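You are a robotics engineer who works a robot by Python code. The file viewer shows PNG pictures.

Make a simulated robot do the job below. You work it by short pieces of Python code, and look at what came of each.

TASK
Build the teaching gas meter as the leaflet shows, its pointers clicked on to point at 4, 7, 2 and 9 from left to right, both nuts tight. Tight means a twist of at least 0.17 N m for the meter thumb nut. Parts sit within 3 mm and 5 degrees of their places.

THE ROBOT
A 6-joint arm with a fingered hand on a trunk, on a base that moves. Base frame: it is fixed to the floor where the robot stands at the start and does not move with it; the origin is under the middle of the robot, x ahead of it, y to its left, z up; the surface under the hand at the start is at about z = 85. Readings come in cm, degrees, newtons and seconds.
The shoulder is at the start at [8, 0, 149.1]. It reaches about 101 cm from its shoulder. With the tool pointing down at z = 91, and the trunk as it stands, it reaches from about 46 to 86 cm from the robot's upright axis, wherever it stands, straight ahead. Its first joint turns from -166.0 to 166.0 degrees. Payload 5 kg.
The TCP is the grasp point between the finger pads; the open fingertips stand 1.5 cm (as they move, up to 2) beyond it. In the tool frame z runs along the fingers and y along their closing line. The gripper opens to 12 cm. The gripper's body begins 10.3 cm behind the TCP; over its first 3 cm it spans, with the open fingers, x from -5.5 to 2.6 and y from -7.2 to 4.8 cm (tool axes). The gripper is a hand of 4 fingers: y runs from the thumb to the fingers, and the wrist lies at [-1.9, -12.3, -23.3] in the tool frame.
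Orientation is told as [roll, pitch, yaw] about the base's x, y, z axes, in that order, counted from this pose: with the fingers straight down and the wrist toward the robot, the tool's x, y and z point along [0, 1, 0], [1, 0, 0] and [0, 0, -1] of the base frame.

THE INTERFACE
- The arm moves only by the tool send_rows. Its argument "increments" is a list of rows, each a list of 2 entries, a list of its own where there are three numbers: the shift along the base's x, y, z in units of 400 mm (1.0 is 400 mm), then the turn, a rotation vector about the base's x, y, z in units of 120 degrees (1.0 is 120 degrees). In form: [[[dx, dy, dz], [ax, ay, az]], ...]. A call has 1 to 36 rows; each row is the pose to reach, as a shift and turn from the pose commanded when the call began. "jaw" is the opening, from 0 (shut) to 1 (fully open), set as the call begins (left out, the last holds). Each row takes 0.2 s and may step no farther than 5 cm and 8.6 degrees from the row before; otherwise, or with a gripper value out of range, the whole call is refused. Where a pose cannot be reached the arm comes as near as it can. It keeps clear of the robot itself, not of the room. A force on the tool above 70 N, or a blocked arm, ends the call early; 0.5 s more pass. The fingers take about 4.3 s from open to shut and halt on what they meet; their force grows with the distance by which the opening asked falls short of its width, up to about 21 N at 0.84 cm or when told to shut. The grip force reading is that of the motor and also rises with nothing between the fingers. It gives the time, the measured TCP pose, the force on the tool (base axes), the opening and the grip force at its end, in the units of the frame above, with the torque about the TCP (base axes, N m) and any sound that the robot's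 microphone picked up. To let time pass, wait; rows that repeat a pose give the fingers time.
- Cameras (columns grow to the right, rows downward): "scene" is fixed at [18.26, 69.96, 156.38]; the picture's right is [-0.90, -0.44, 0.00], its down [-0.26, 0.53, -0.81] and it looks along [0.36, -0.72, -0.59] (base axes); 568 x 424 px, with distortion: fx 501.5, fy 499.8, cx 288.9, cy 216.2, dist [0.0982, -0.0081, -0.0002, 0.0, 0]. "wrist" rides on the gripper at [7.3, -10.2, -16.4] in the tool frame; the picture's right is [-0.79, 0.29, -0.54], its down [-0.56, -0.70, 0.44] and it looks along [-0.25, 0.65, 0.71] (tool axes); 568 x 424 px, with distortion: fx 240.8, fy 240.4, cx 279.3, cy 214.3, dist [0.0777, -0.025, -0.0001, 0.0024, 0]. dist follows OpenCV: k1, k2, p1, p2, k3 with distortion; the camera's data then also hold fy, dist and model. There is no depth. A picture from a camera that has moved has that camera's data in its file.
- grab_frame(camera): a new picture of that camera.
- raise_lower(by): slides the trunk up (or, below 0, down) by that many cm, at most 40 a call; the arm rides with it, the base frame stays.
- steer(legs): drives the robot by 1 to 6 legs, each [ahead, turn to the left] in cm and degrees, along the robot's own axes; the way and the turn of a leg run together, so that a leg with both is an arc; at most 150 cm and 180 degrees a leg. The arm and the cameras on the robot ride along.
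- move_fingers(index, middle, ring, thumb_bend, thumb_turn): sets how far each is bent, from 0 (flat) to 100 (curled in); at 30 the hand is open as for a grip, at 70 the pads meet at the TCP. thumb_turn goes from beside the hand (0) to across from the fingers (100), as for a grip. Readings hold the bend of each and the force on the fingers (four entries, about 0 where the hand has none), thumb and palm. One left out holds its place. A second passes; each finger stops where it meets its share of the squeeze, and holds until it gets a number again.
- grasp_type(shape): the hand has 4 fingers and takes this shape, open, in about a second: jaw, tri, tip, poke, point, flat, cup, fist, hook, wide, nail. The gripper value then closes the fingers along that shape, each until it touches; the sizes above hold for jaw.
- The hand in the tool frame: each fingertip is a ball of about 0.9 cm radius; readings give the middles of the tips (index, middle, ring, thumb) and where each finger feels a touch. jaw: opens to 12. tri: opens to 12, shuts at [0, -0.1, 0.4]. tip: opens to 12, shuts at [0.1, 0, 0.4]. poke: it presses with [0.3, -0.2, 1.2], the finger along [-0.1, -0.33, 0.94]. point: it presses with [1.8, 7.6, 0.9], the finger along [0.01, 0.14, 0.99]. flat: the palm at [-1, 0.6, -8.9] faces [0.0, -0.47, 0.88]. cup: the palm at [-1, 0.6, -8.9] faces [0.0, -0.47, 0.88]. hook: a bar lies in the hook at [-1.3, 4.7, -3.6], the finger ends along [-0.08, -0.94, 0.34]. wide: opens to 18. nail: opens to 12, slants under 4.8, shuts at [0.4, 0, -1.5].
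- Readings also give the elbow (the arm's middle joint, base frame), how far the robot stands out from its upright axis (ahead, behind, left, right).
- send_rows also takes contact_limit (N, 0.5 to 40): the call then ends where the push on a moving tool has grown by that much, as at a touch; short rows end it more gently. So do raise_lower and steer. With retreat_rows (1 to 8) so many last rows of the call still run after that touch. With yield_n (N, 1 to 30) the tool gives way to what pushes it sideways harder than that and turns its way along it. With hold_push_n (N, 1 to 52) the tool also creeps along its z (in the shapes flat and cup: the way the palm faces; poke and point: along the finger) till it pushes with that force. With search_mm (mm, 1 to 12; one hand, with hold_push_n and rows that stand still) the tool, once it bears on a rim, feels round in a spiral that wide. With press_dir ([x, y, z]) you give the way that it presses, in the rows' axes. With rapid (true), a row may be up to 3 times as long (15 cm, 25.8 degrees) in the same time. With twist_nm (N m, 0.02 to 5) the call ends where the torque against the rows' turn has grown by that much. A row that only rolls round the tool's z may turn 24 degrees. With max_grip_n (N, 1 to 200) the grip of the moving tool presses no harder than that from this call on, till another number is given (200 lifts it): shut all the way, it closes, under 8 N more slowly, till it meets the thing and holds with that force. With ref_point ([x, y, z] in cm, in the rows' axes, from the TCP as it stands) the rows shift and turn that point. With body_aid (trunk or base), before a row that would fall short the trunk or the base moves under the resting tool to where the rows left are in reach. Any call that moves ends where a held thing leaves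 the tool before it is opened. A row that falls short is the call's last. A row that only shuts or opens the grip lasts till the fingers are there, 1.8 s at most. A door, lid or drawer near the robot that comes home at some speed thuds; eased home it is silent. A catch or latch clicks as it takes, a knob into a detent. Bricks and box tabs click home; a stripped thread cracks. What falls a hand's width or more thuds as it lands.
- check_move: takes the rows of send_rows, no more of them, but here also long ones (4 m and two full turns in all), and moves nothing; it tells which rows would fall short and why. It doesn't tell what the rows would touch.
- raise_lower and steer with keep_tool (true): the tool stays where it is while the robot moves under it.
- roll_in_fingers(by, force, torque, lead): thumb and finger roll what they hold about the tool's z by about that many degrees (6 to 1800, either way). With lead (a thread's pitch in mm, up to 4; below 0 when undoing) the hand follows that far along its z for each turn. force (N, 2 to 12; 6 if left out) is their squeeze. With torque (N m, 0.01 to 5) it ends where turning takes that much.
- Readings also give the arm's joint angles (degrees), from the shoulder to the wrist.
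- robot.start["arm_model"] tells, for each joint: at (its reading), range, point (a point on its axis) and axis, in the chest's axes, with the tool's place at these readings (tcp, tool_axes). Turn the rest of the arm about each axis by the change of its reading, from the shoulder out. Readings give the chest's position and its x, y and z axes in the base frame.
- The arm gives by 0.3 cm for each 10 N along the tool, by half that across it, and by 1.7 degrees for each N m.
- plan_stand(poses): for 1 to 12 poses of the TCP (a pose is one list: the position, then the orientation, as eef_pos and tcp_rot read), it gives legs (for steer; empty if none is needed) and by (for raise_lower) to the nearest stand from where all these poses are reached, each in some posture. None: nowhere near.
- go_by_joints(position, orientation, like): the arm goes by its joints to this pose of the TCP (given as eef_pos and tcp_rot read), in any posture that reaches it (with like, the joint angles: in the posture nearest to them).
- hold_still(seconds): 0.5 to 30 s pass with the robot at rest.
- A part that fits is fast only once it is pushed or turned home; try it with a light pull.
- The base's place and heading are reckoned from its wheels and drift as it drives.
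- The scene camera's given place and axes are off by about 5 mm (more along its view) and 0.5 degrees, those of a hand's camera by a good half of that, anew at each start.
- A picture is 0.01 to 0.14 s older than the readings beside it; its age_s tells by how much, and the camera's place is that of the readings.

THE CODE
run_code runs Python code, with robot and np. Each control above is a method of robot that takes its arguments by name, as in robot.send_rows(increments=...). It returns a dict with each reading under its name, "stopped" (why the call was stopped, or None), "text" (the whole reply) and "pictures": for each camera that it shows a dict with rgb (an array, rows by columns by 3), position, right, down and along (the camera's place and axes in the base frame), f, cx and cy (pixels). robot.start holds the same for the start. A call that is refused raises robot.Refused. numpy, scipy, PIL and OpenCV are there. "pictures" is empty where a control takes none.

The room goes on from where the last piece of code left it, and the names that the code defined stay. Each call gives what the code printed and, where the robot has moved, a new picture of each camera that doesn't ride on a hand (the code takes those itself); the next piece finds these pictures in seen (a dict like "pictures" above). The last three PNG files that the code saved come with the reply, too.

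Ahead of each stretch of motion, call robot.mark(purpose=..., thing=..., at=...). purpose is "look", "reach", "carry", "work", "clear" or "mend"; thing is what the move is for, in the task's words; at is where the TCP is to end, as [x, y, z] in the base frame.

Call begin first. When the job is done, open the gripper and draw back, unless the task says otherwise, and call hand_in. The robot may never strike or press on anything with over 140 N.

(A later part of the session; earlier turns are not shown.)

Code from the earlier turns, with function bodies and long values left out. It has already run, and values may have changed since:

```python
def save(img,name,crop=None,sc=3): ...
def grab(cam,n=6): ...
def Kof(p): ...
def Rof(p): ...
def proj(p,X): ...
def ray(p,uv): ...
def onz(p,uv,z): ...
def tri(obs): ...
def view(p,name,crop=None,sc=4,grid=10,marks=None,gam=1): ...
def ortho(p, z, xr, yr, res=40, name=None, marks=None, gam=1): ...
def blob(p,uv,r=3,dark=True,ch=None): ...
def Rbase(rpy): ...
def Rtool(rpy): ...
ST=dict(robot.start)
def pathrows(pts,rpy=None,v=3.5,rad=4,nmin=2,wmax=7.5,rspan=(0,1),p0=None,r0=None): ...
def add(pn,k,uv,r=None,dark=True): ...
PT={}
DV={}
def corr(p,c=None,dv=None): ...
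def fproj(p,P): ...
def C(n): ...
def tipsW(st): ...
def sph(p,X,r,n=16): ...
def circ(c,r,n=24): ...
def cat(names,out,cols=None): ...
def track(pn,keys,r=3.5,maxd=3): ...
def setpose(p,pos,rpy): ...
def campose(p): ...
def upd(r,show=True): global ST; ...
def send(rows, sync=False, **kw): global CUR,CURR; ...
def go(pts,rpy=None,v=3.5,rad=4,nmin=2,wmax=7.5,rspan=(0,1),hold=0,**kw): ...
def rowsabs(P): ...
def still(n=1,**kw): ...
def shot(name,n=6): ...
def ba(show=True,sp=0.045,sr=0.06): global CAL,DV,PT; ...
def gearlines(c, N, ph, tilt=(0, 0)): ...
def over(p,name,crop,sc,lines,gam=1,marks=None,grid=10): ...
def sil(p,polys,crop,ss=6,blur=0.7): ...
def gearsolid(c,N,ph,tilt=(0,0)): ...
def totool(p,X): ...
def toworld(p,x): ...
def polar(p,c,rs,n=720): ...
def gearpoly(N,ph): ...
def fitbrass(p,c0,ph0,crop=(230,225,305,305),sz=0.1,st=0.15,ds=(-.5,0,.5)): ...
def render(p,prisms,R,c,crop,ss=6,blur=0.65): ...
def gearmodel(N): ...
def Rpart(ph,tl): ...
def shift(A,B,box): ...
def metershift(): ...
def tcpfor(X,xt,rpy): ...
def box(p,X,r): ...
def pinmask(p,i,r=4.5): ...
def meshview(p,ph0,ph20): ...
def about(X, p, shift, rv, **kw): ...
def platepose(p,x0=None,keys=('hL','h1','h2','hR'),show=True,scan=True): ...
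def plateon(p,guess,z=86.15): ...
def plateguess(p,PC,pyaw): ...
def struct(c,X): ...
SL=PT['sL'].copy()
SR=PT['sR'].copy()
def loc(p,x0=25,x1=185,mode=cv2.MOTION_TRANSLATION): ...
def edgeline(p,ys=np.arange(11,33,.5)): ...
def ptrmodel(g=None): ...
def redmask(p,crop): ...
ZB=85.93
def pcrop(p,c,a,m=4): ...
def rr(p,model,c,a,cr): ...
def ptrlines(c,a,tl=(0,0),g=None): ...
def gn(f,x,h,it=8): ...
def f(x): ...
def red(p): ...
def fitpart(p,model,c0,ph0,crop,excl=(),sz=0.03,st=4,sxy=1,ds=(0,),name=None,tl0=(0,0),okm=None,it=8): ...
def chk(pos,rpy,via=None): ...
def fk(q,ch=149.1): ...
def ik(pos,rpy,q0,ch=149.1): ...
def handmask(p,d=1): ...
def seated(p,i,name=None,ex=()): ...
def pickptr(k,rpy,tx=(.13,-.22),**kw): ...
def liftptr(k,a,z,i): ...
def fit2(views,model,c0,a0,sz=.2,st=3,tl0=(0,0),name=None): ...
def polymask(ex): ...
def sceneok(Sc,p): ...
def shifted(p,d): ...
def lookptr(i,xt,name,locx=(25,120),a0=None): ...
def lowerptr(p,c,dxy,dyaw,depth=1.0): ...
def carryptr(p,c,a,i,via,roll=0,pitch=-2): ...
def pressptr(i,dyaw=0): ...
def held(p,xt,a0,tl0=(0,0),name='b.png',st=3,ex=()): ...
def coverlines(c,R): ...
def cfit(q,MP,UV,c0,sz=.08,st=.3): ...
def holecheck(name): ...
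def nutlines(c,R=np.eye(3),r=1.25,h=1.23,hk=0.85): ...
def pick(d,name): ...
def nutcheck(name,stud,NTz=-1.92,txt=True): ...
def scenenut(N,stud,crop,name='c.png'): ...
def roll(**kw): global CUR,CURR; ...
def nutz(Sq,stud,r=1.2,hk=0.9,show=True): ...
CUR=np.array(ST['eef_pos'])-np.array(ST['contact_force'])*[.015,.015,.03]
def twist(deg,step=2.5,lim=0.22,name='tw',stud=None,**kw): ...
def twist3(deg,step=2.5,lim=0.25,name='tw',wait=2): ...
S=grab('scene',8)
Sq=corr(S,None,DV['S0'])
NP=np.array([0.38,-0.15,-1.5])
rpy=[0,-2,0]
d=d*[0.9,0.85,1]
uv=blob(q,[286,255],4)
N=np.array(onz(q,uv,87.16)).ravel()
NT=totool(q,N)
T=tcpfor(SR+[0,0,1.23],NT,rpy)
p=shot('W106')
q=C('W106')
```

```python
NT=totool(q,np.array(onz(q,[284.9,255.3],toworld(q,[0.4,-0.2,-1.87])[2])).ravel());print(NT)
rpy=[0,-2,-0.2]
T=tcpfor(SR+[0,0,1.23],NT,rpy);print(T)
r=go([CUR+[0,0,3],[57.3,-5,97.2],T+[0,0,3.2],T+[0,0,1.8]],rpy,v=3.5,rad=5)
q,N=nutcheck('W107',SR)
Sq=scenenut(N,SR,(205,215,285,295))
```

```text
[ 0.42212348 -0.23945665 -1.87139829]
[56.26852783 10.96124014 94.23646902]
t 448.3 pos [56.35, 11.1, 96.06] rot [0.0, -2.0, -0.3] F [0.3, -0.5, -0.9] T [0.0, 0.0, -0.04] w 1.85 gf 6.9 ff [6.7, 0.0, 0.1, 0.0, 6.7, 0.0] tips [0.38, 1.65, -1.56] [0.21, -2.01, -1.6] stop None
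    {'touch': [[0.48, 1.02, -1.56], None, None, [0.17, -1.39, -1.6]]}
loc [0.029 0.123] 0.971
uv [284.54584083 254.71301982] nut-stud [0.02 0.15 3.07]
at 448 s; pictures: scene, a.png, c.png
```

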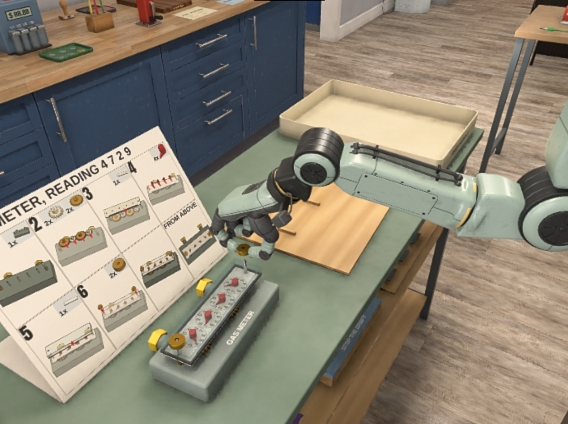

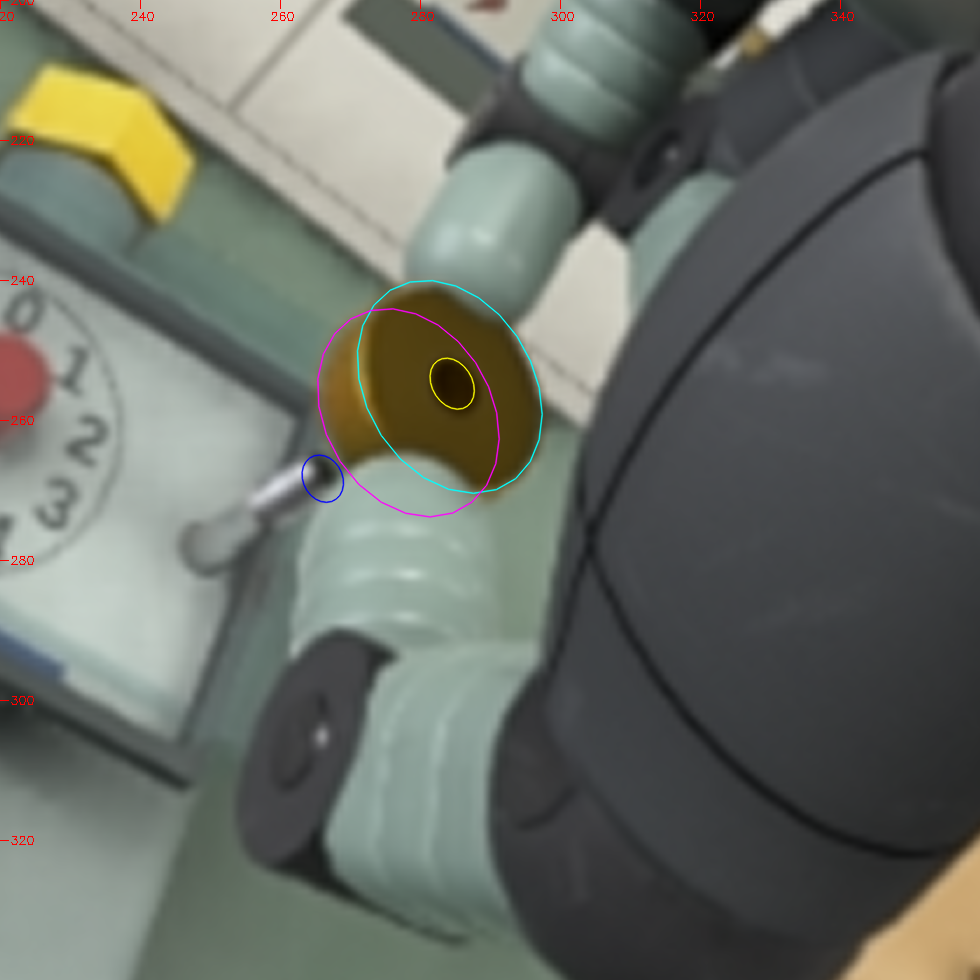

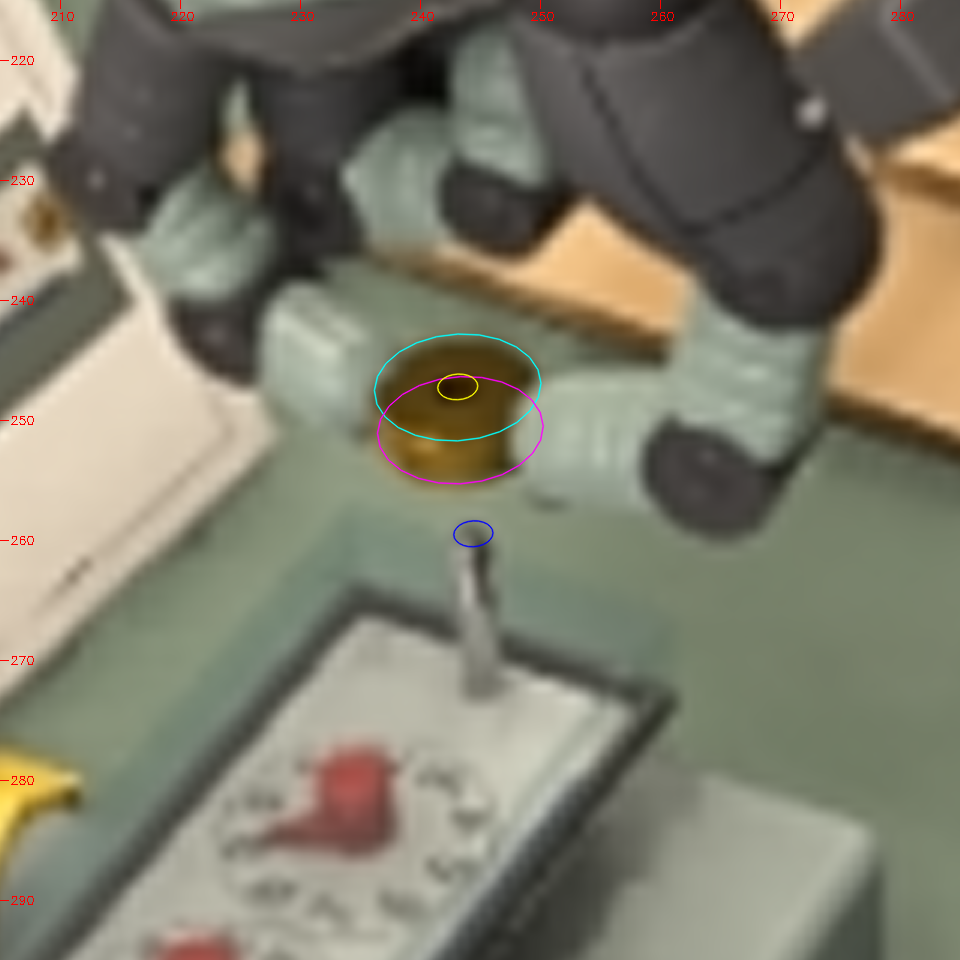

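```python
dx,dy=-0.03,-0.09
r=send([[[dx/40,dy/40,-z/40],[0,0,0]] for z in (.4,.9,1.3,1.6,1.8,2.0,2.2,2.35,2.47)],contact_limit=3)
q,N=nutcheck('W108',SR);Sq=scenenut(N,SR,(205,215,285,295));nutz(Sq,SR)
```

```text
t 450.2 pos [56.28, 10.81, 94.39] rot [-0.1, -2.0, -0.2] F [-1.4, 0.3, 0.7] T [0.0, -0.01, -0.03] w 1.84 gf 7.2 ff [6.2, 0.1, 0.0, 0.0, 6.9, 0.0] tips [0.41, 1.81, -1.34] [0.28, -2.02, -1.46] stop stopped in row 7: the force on the tool changed by as much as was asked; the commanded pose now lies on the row's line, as far along as the tool got
    {'touch': [[0.49, 1.09, -1.5], None, None, [0.18, -1.23, -1.62]], 'stopped in row 7': "the force on the tool changed by as much as was asked; the commanded pose now lies on the row's line, as far along as the tool got"}
loc [-0.004  0.071] 0.967
uv [285.18696208 253.98902319] nut-stud [ 0.09 -0.07  1.35]
nut top over stud top [1.296 1.314] 1.305
at 450 s; pictures: scene, a.png, c.png
```

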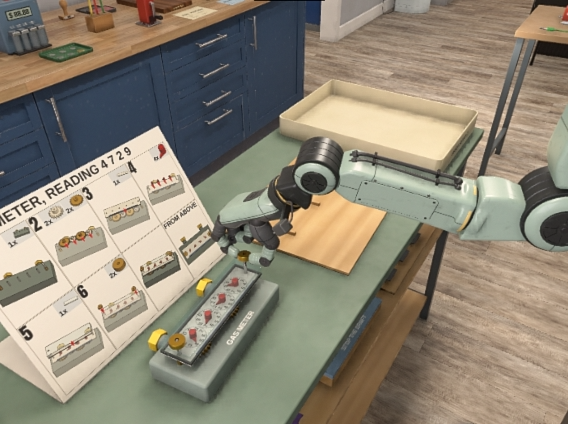

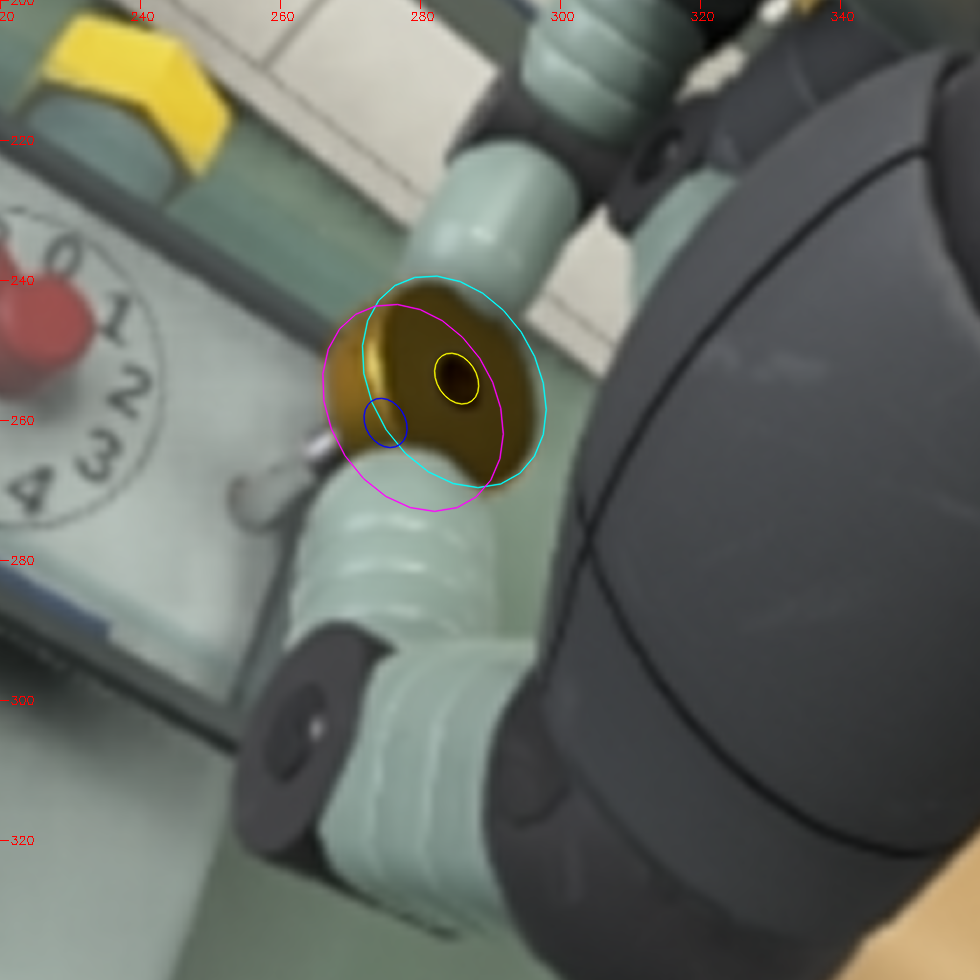

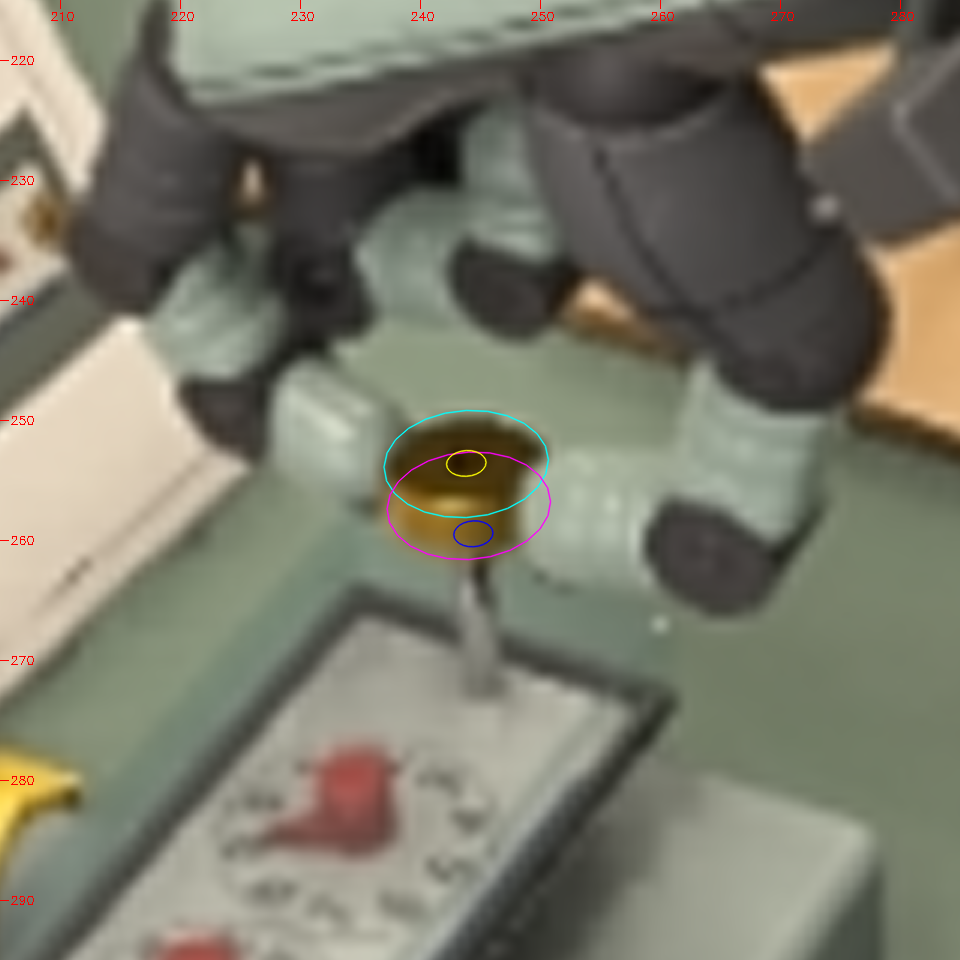

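```python
view(C('W107'),'a.png',(255,230,310,285),16,grid=5)
view(C('W108'),'b.png',(255,230,310,285),16,grid=5)
```

```text
at 450 s; pictures: a.png, b.png
```

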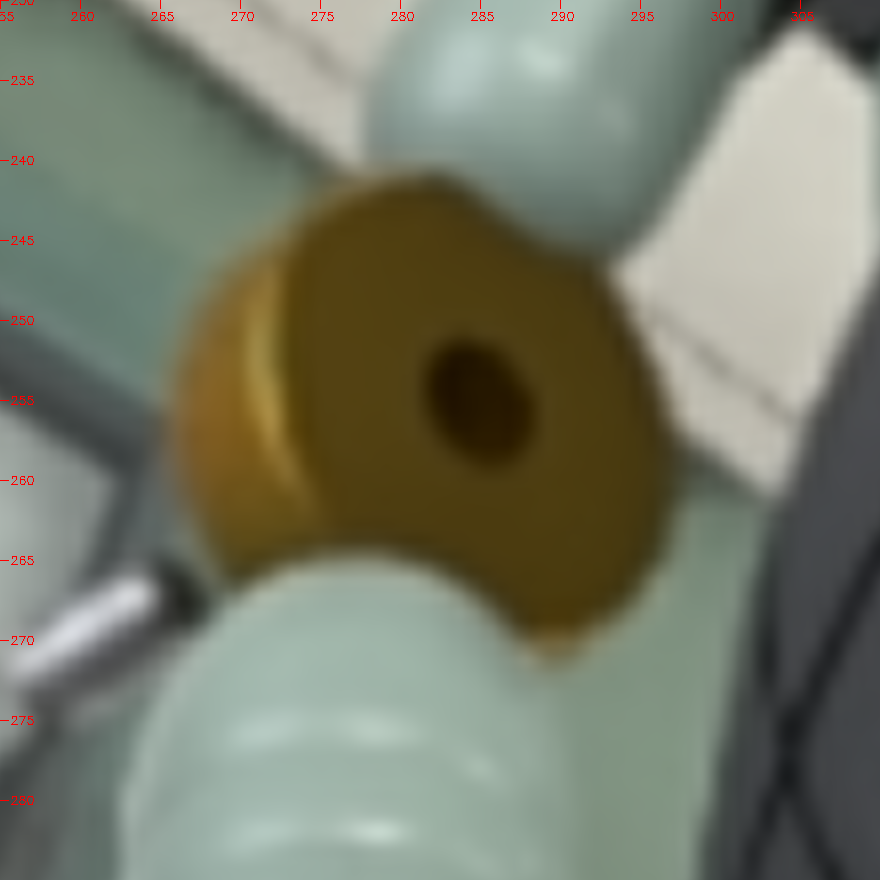

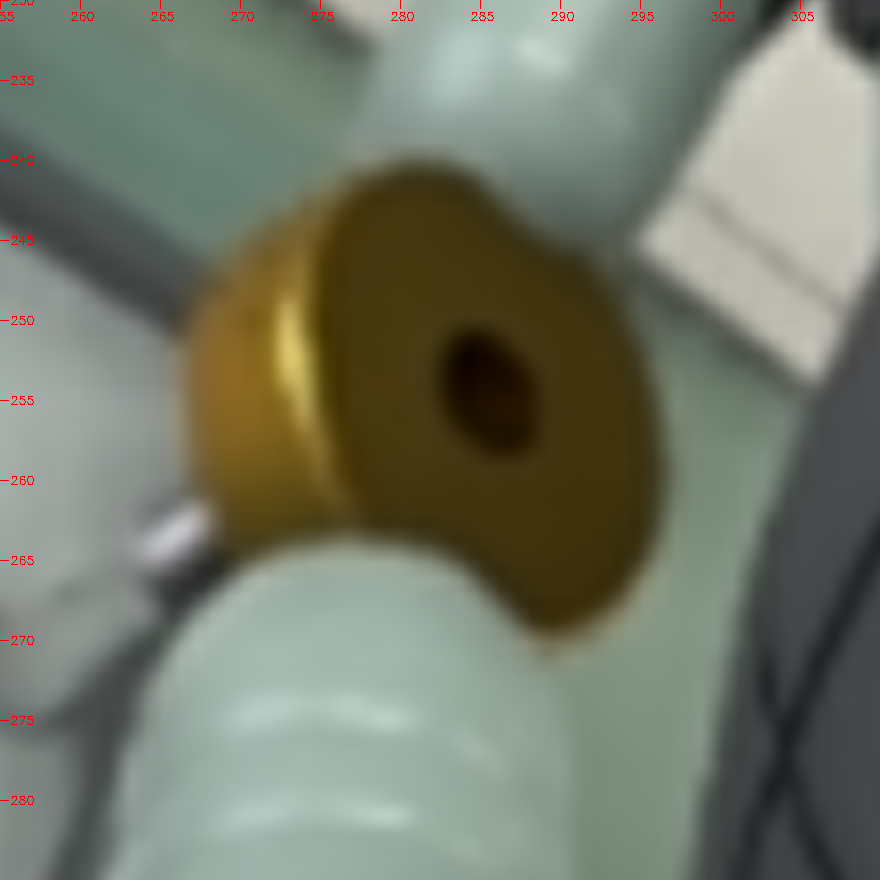

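```python
rows=[[[x_/40,y_/40,-z_/40],[0,0,0]] for x_,y_,z_ in((-.1,-.07,0),(-.1,-.07,.05),(-.1,-.07,.18),(-.1,-.05,.3),(-.1,-.02,.42),(-.1,.02,.52),(-.1,.04,.6))]
r=send(rows,contact_limit=3)
q,N=nutcheck('W109',SR);Sq=scenenut(N,SR,(205,215,285,295));nutz(Sq,SR)
view(q,'b.png',(255,230,310,285),16,grid=5)
```

```text
t 452.0 pos [56.09, 10.95, 93.64] rot [-0.1, -2.0, -0.3] F [-0.4, 1.2, -0.3] T [-0.02, -0.01, -0.01] w 1.8 gf 7.4 ff [5.9, 0.0, 0.0, 0.0, 6.6, 0.0] tips [0.51, 1.79, -1.45] [0.28, -2.02, -1.46] stop None
    {'touch': [[0.47, 1.05, -1.4], None, None, [0.28, -1.29, -1.59]]}
loc [0.045 0.083] 0.967
uv [283.22812351 253.21830842] nut-stud [-0.    0.19  0.66]
nut top over stud top [0.589 0.589] 0.589
at 452 s; pictures: scene, a.png, c.png, b.png
```

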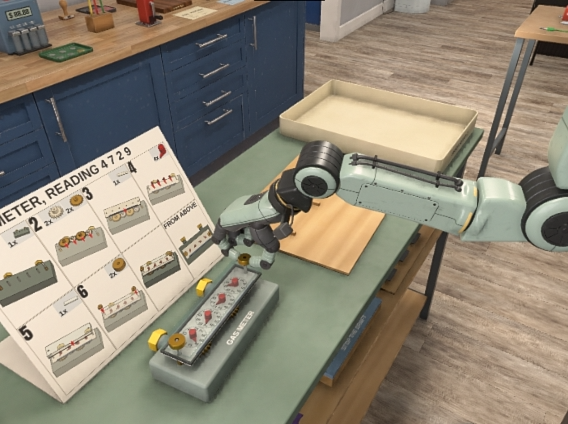

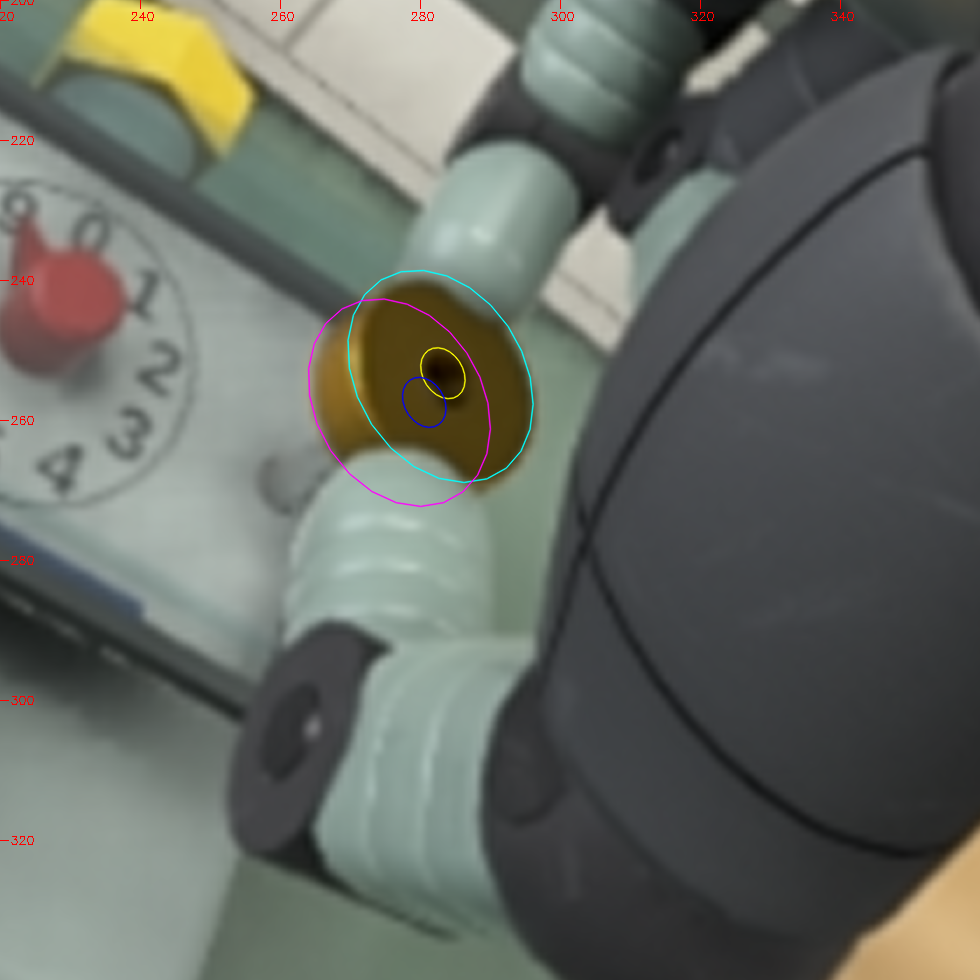

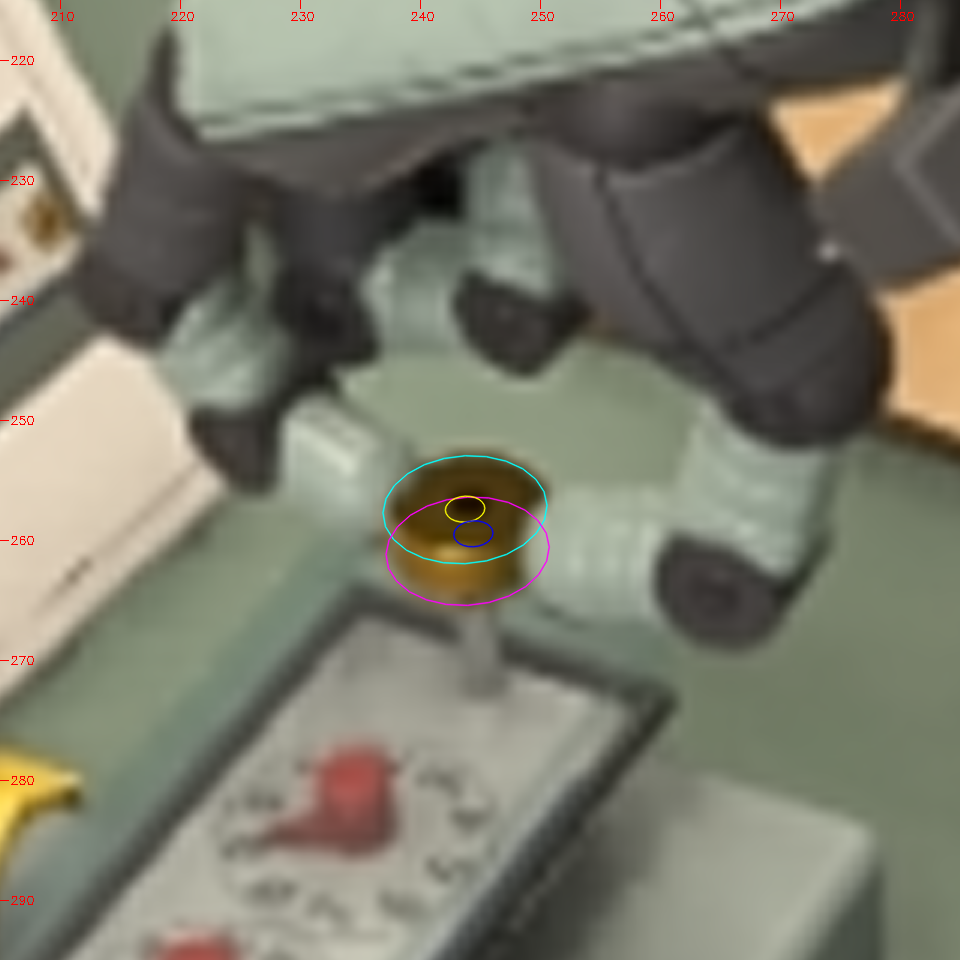

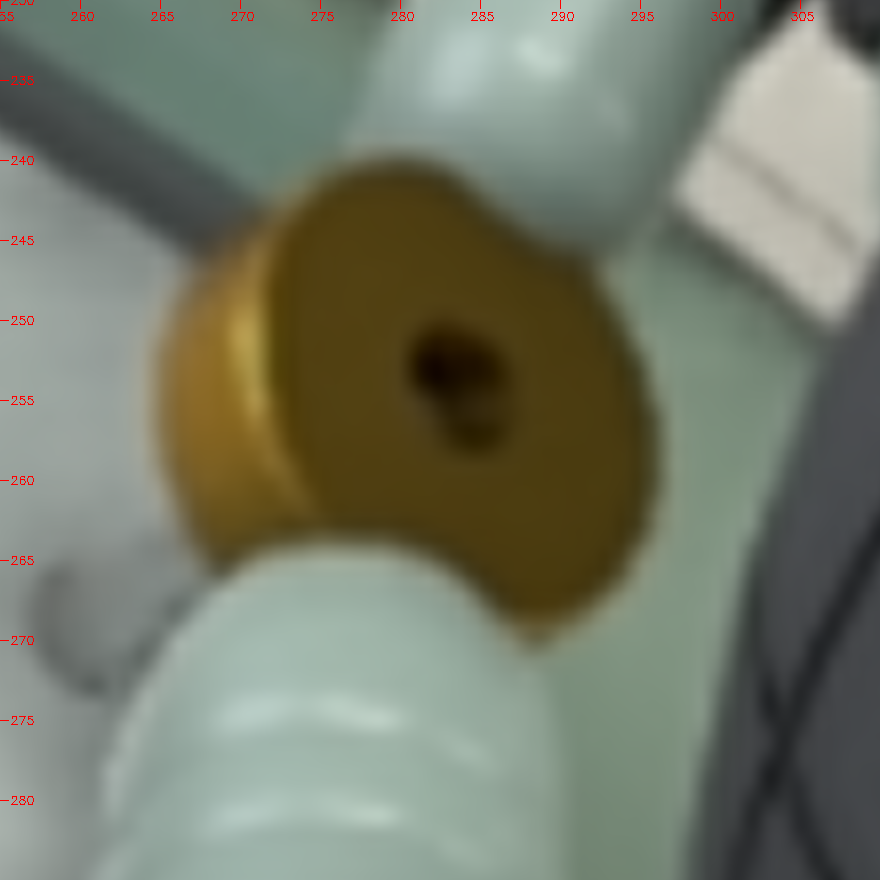

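```python
robot.mark(purpose='work',thing='second thumb nut',at=[56.15,11.05,93.3])
r=send([[[0.03/40,0.14/40,0],[0,0,0]]]*3,hold_push_n=1.5)
S=grab('scene',8);nutz(corr(S,None,DV['S0']),SR)
r=roll(by=900,lead=0.4,force=6)
q,N=nutcheck('W110',SR);Sq=scenenut(SR+[0,0,.25],SR,(205,215,285,295));zz=nutz(Sq,SR)
view(q,'a.png',(230,210,340,320),9,grid=20,marks=fproj(q,np.array([toworld(q,[0.38,-0.17,-1.92])])))
```

```text
t 452.7 pos [56.1, 11.0, 93.59] rot [-0.1, -2.1, -0.3] F [0.1, -0.6, 0.1] T [0.02, 0.02, 0.02] w 1.82 gf 7.0 ff [6.6, 0.0, 0.1, 0.0, 6.9, 0.1] tips [0.54, 1.76, -1.34] [0.28, -2.02, -1.46] stop None
    {'mean force': [-0.6, -1.11, 0.72], 'touch': [[0.5, 1.06, -1.49], None, None, [0.35, -1.35, -1.58]]}
nut top over stud top [0.567 0.563] 0.565
t 502.3 pos [56.2, 11.1, 93.43] rot [0.0, -1.9, -0.2] F [1.3, -0.6, 0.0] T [0.02, 0.02, -0.01] w 2.52 gf 0.1 ff [0.0, 0.1, 0.0, 0.0, 0.0, 0.0] tips [1.06, 2.15, -1.37] [-0.24, -2.26, -1.68] stop None
    {'fingers rolled': 900.0, 'strokes': 25}
loc [0.033 0.067] 0.964
uv [284.8241638  254.10688134] nut-stud [0.02 0.14 0.44]
nut top over stud top [0.191 1.207] 0.699
at 502 s; pictures: scene, c.png, a.png
```

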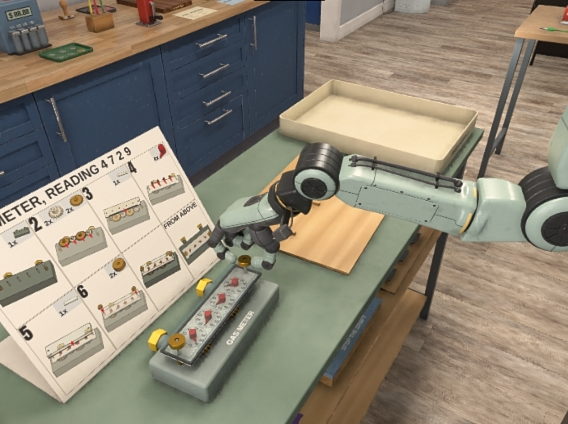

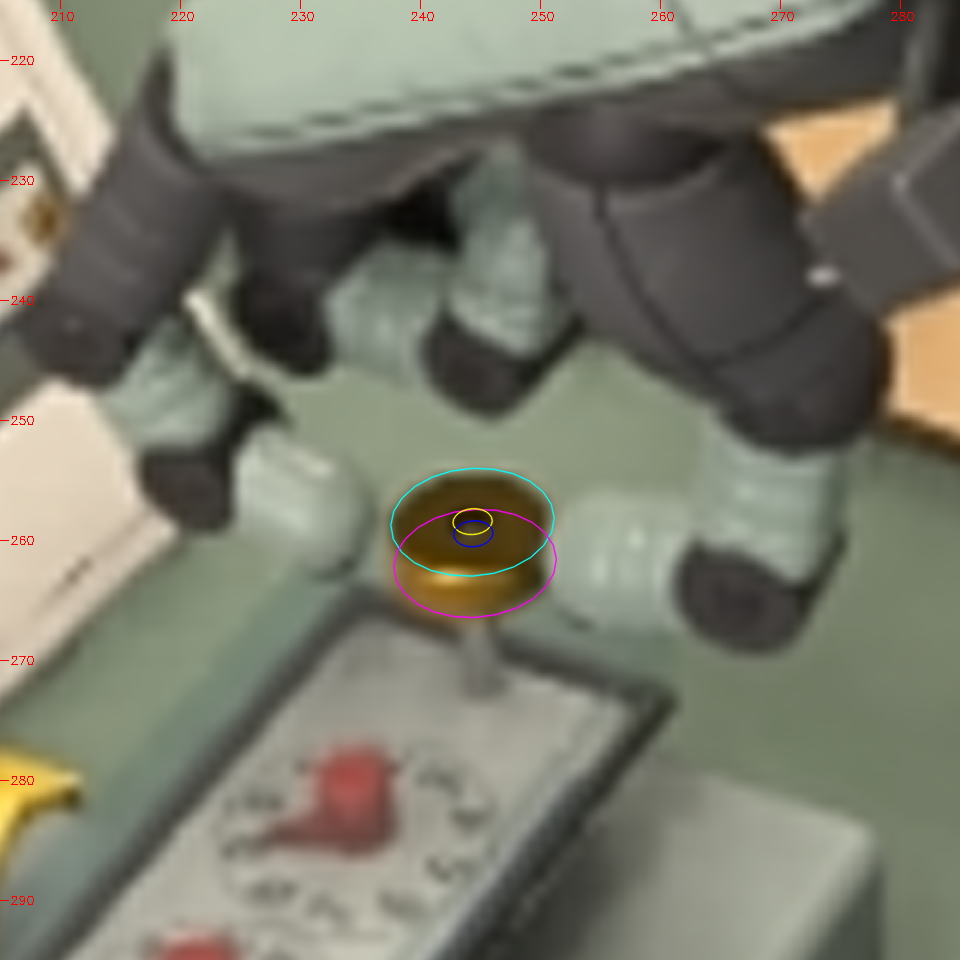

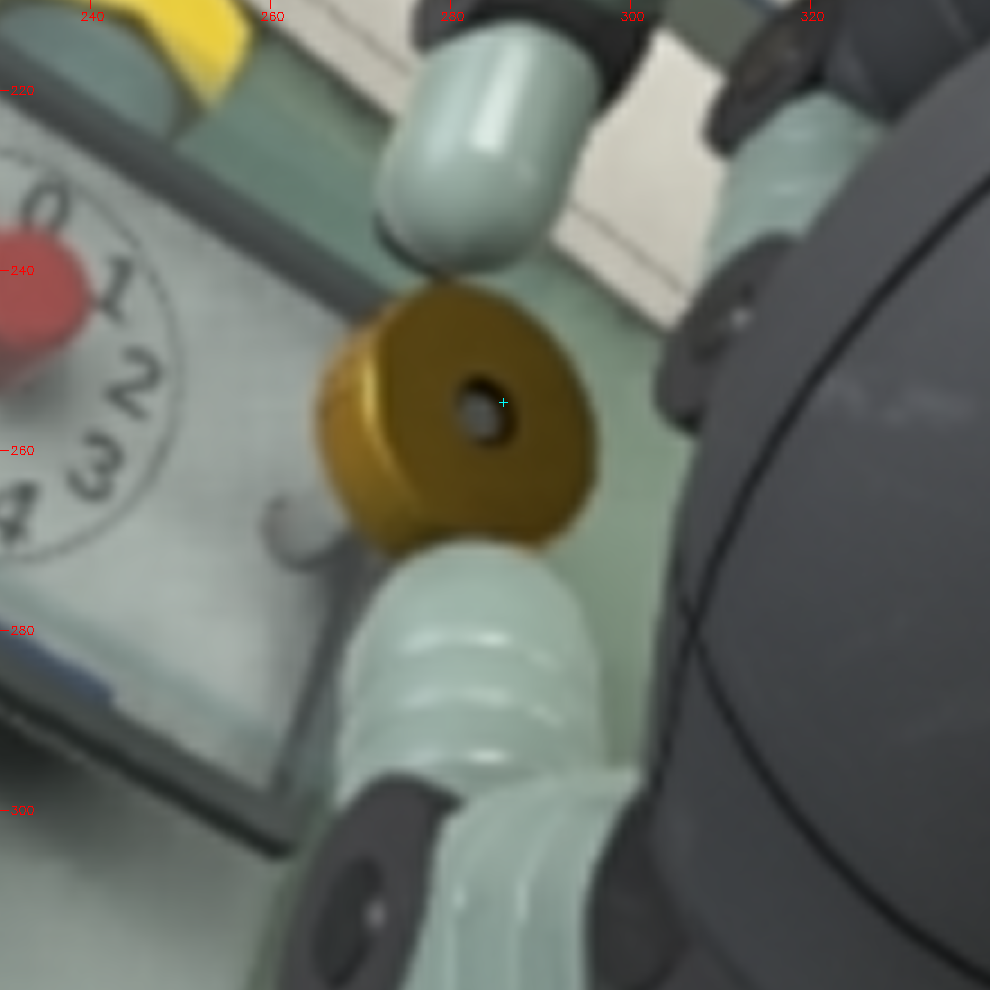

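```python
r=roll(by=300,lead=0.5,force=9,torque=0.06)
p=shot('W111');q=C('W111');Sq=scenenut(SR+[0,0,.13],SR,(205,215,285,295));zz=nutz(Sq,SR)
view(q,'a.png',(230,210,340,320),9,grid=20,marks=fproj(q,np.array([toworld(q,[0.38,-0.17,-1.92])])))
```

```text
t 519.3 pos [56.2, 11.07, 93.39] rot [-0.2, -2.1, -0.1] F [0.1, 0.1, 0.1] T [-0.03, -0.01, -0.01] w 2.78 gf 0.1 ff [0.1, 0.0, 0.0, 0.0, 0.1, 0.0] tips [0.44, 2.28, -1.5] [0.36, -2.45, -1.58] stop the twist at the wrist rose to the torque asked for
    {'mean force': [-0.68, -0.74, 0.03], 'fingers rolled': 261.0, 'strokes': 7}
nut top over stud top [0.137 0.215] 0.176
at 519 s; pictures: scene, c.png, a.png
```

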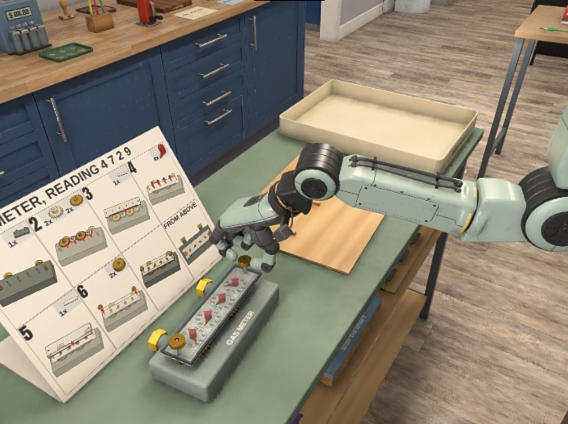

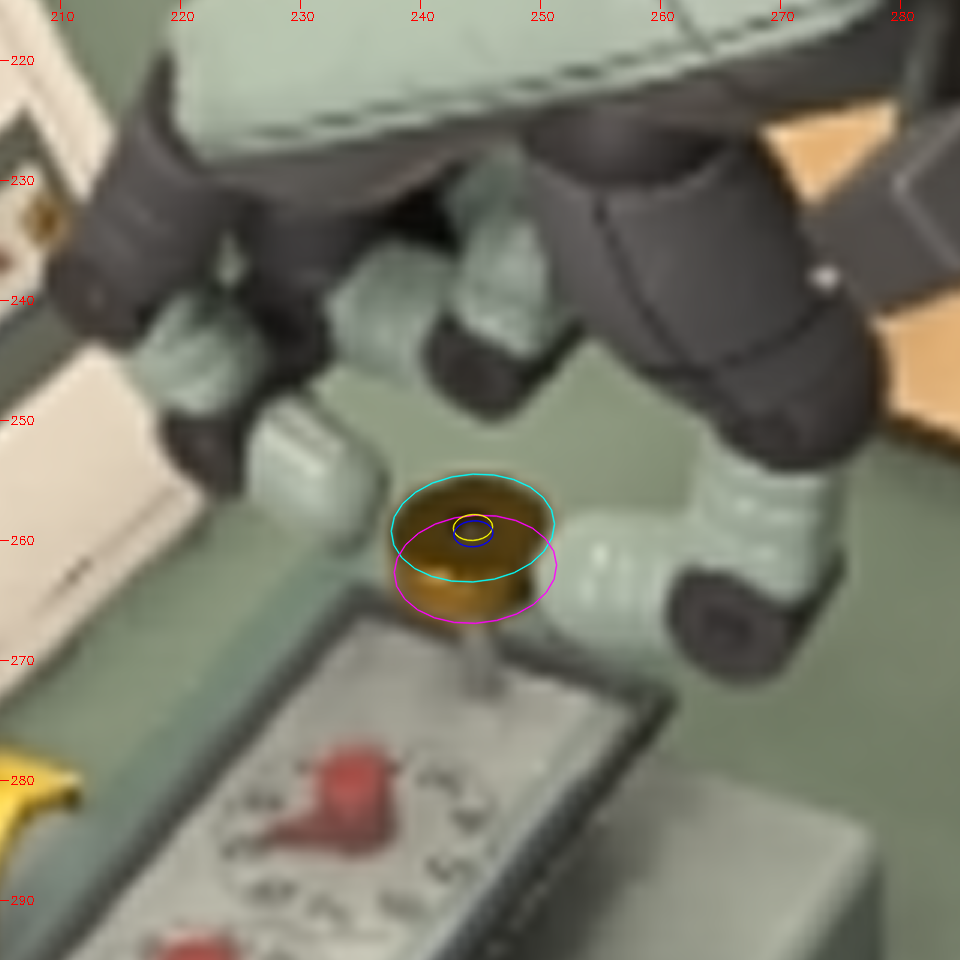

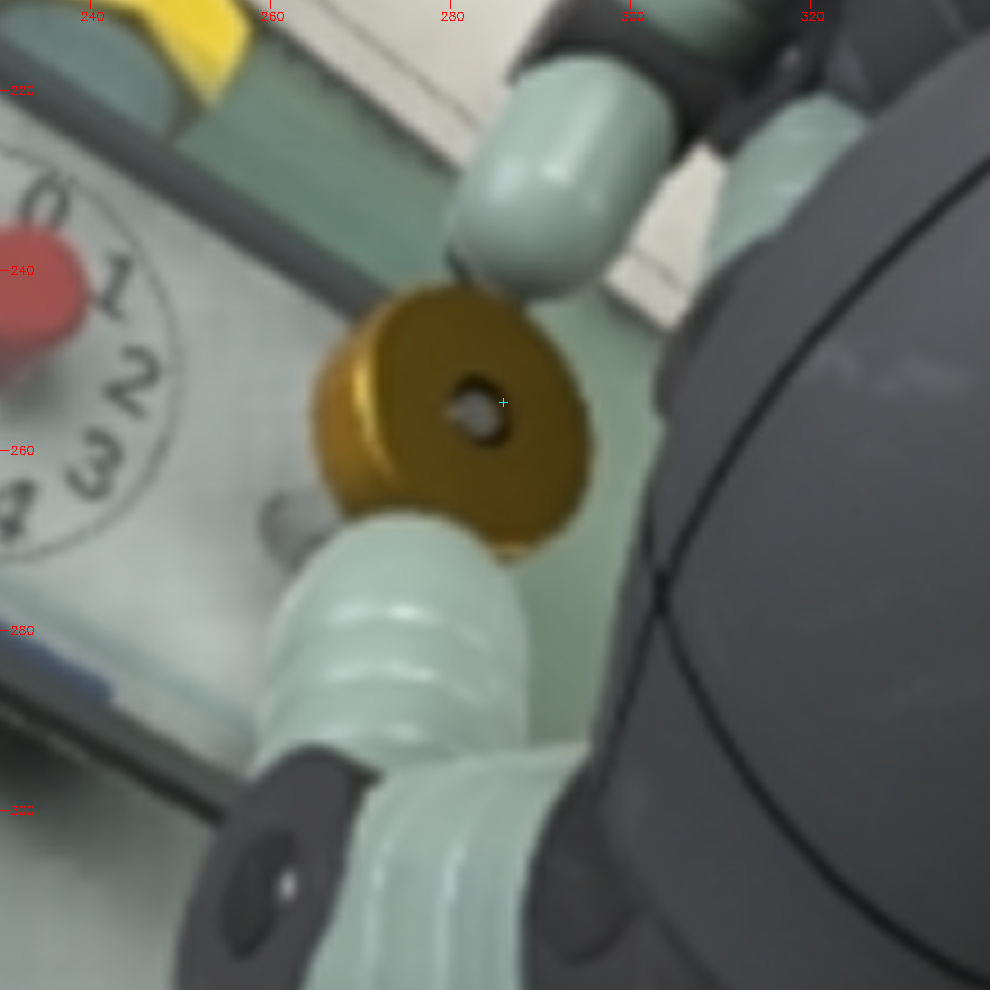

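```python
rpy=[0,-2.5,35]
T3=np.array([SR[0]+0.08,SR[1]+0.05,95.42])
print(chk(T3,rpy));
robot.mark(purpose='reach',thing='second thumb nut',at=T3.round(2).tolist())
r=go([CUR+[0,0,2],T3+[0,0,1.3]],rpy,v=2,rad=1,rspan=(.12,1))
upd(robot.grasp_type(shape='tri'))
r=send([[[0,0,-0.7*f/40],[0,0,0]] for f in np.linspace(.1,1,12)],jaw=0.215)
p=shot('W112');q=C('W112');print(p['tcp'],ST['fingertips'])
over(q,'a.png',(240,230,310,300),14,nutlines(SR+[0,0,.13],r=1.2,hk=.9),grid=10)
```

```text
every row is in reach
t 521.3 pos [56.07, 11.36, 96.7] rot [0.1, -2.3, 35.1] F [0.3, 0.5, -0.1] T [0.02, 0.03, -0.02] w 2.95 gf 0.1 ff [0.0, 0.0, 0.1, 0.0, 0.0, 0.1] tips [0.25, 2.43, -1.53] [0.34, -2.55, -1.69] stop None
t 522.2 pos [56.08, 11.35, 96.68] rot [0.2, -2.2, 35.0] F [0.0, -0.2, 0.0] T [-0.01, -0.03, 0.02] w 11.2 gf 0.0 ff [0.0, 0.1, 0.0, 0.0, 0.0, 0.0] tips [1.08, 6.8, 0.39] [0.12, -6.58, 0.34] stop None
t 526.2 pos [56.11, 11.39, 96.03] rot [0.2, -2.2, 35.0] F [-0.4, 0.9, 1.0] T [0.01, -0.01, 0.01] w 2.56 gf 0.0 ff [0.1, 0.0, 0.0, 0.0, 0.1, 0.1] tips [1.15, 2.19, 0.45] [0.05, -2.44, 0.38] stop None
[56.03839693 11.35290083 96.04136095] [[1.15, 2.19, 0.45], [-1.09, 2.18, 0.53], [-3.28, -0.73, -6.52], [0.05, -2.44, 0.38]]
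at 526 s; pictures: scene, a.png
```

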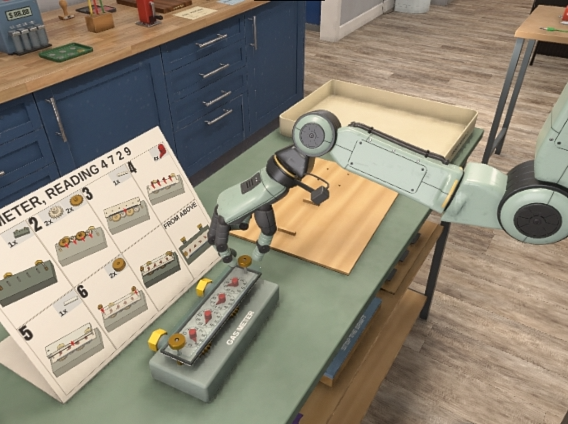

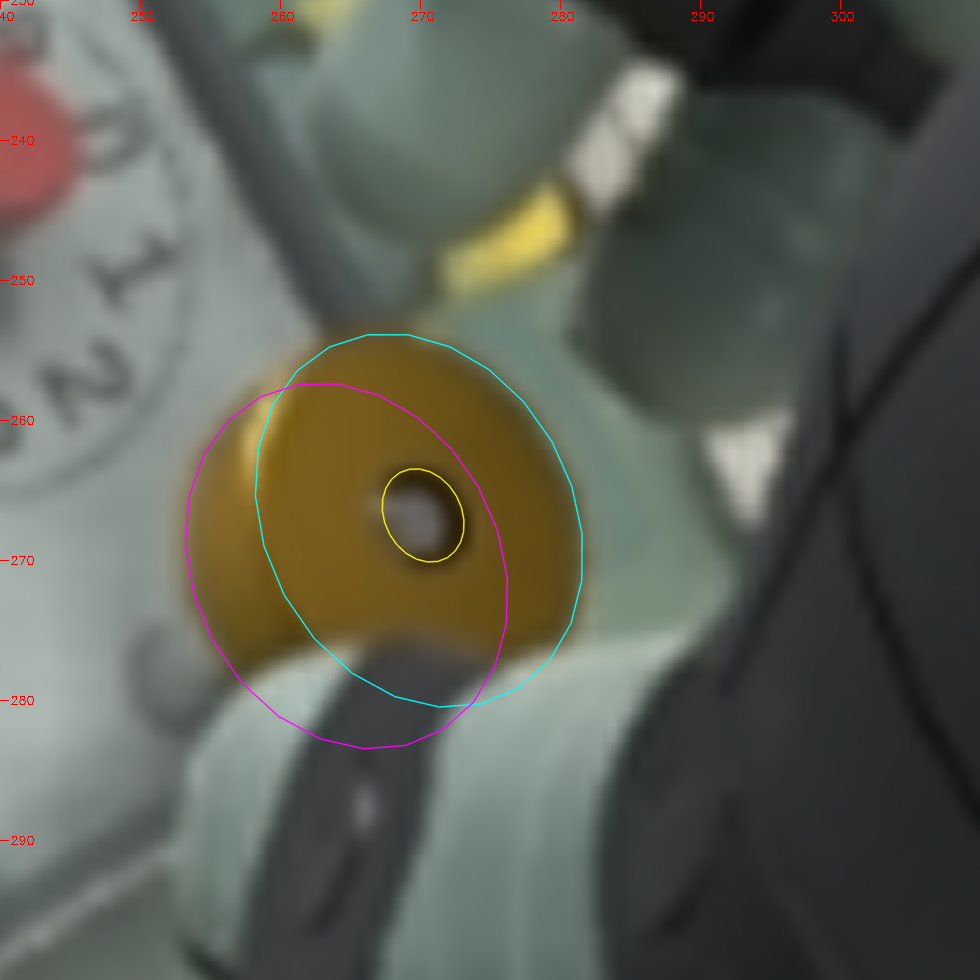

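```python
Nn=np.array(onz(q,[270.2,266.8],95.0)).ravel();d=tcpfor(Nn,[-0.02,-0.04,0.43],rpy)-p['tcp'];print(d)
r=send([[[d[0]/40,d[1]/40,d[2]*f/40],[0,0,0]] for f in(.35,.75,1)])
robot.mark(purpose='work',thing='second thumb nut',at=T3.round(2).tolist())
if abs(ST['eef_pos'][2]-95.43)<0.13 and ST['contact_force'][2]<2:
    r=still(9,jaw=0,max_grip_n=200)
print(ST['fingertips'])
p=shot('W113');q=C('W113');print(p['tcp'])
view(q,'a.png',(220,210,330,320),9,grid=20,marks=fproj(q,np.array([toworld(q,[0,0,0.35])])))
```

```text
[-0.07149632  0.05716571 -0.61002544]
t 527.3 pos [55.87, 11.42, 95.53] rot [0.2, -2.3, 35.0] F [-0.2, -0.3, -0.7] T [-0.01, -0.04, 0.01] w 2.56 gf 0.0 ff [0.0, 0.1, 0.1, 0.0, 0.0, 0.0] tips [1.15, 2.19, 0.45] [0.05, -2.44, 0.38] stop None
t 529.8 pos [55.86, 11.4, 95.5] rot [0.2, -2.2, 35.0] F [-1.8, -2.3, 0.1] T [-0.03, 0.03, -0.06] w 1.45 gf 21.2 ff [9.2, 10.8, 0.0, 0.2, 20.4, 0.0] tips [1.13, 1.4, 0.48] [-0.03, -1.9, 0.32] stop None
    {'mean force': [-0.99, -0.65, 0.15], 'touch': [[0.73, 1.05, 0.44], [-0.69, 1.11, 0.44], None, [0.01, -1.24, 0.42]]}
[[1.13, 1.4, 0.48], [-1.05, 1.55, 0.5], [-3.26, -0.51, -7.75], [-0.03, -1.9, 0.32]]
[55.92591994 11.3756131  95.42624204]
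at 530 s; pictures: scene, a.png
```

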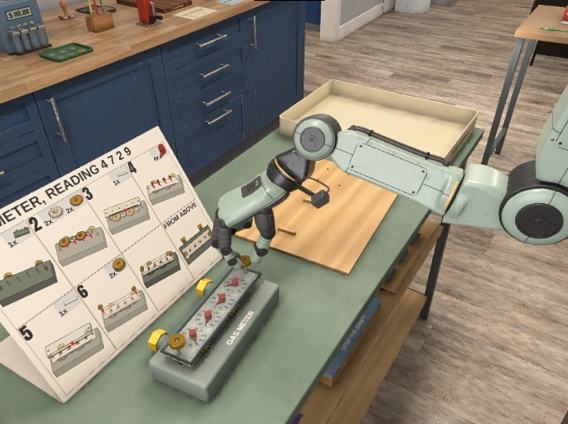

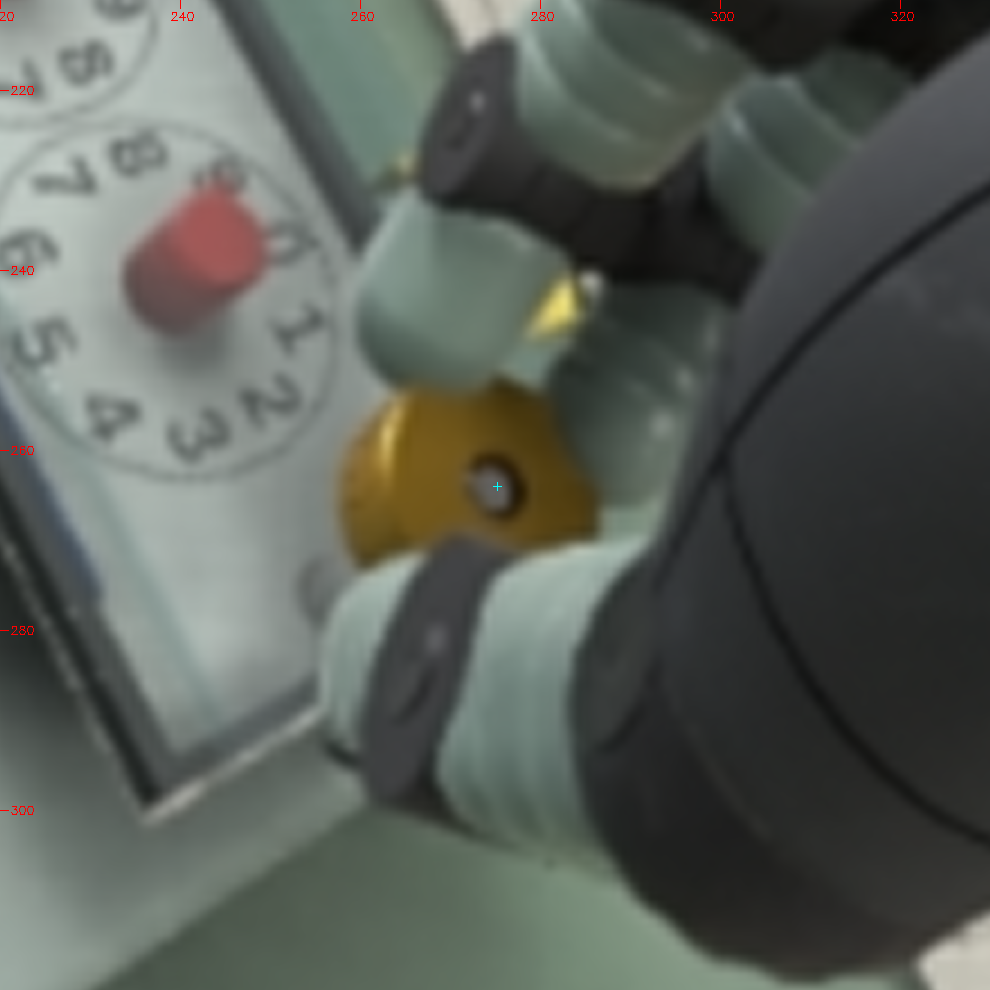

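```python
r=twist3(45,step=3,lim=0.30,name='W114',wait=0)
```

```text
t 535.3 pos [56.49, 11.98, 95.78] rot [1.0, -3.0, -10.2] F [7.8, 8.1, 3.9] T [0.04, -0.09, -0.01] w 0.9 gf 4.6 ff [0.0, 3.7, 0.1, 0.1, 11.6, 0.0] tips [1.02, 1.11, 0.5] [1.19, -0.59, 0.03] stop None
    {'touch': [None, [-1.03, 0.71, 0.79], None, [0.68, -0.52, 0.96]]}
[[1.02, 1.11, 0.5], [-1.16, 1.36, 0.53], [-3.3, -0.66, -7.07], [1.19, -0.59, 0.03]]
at 535 s; pictures: scene, a.png
```

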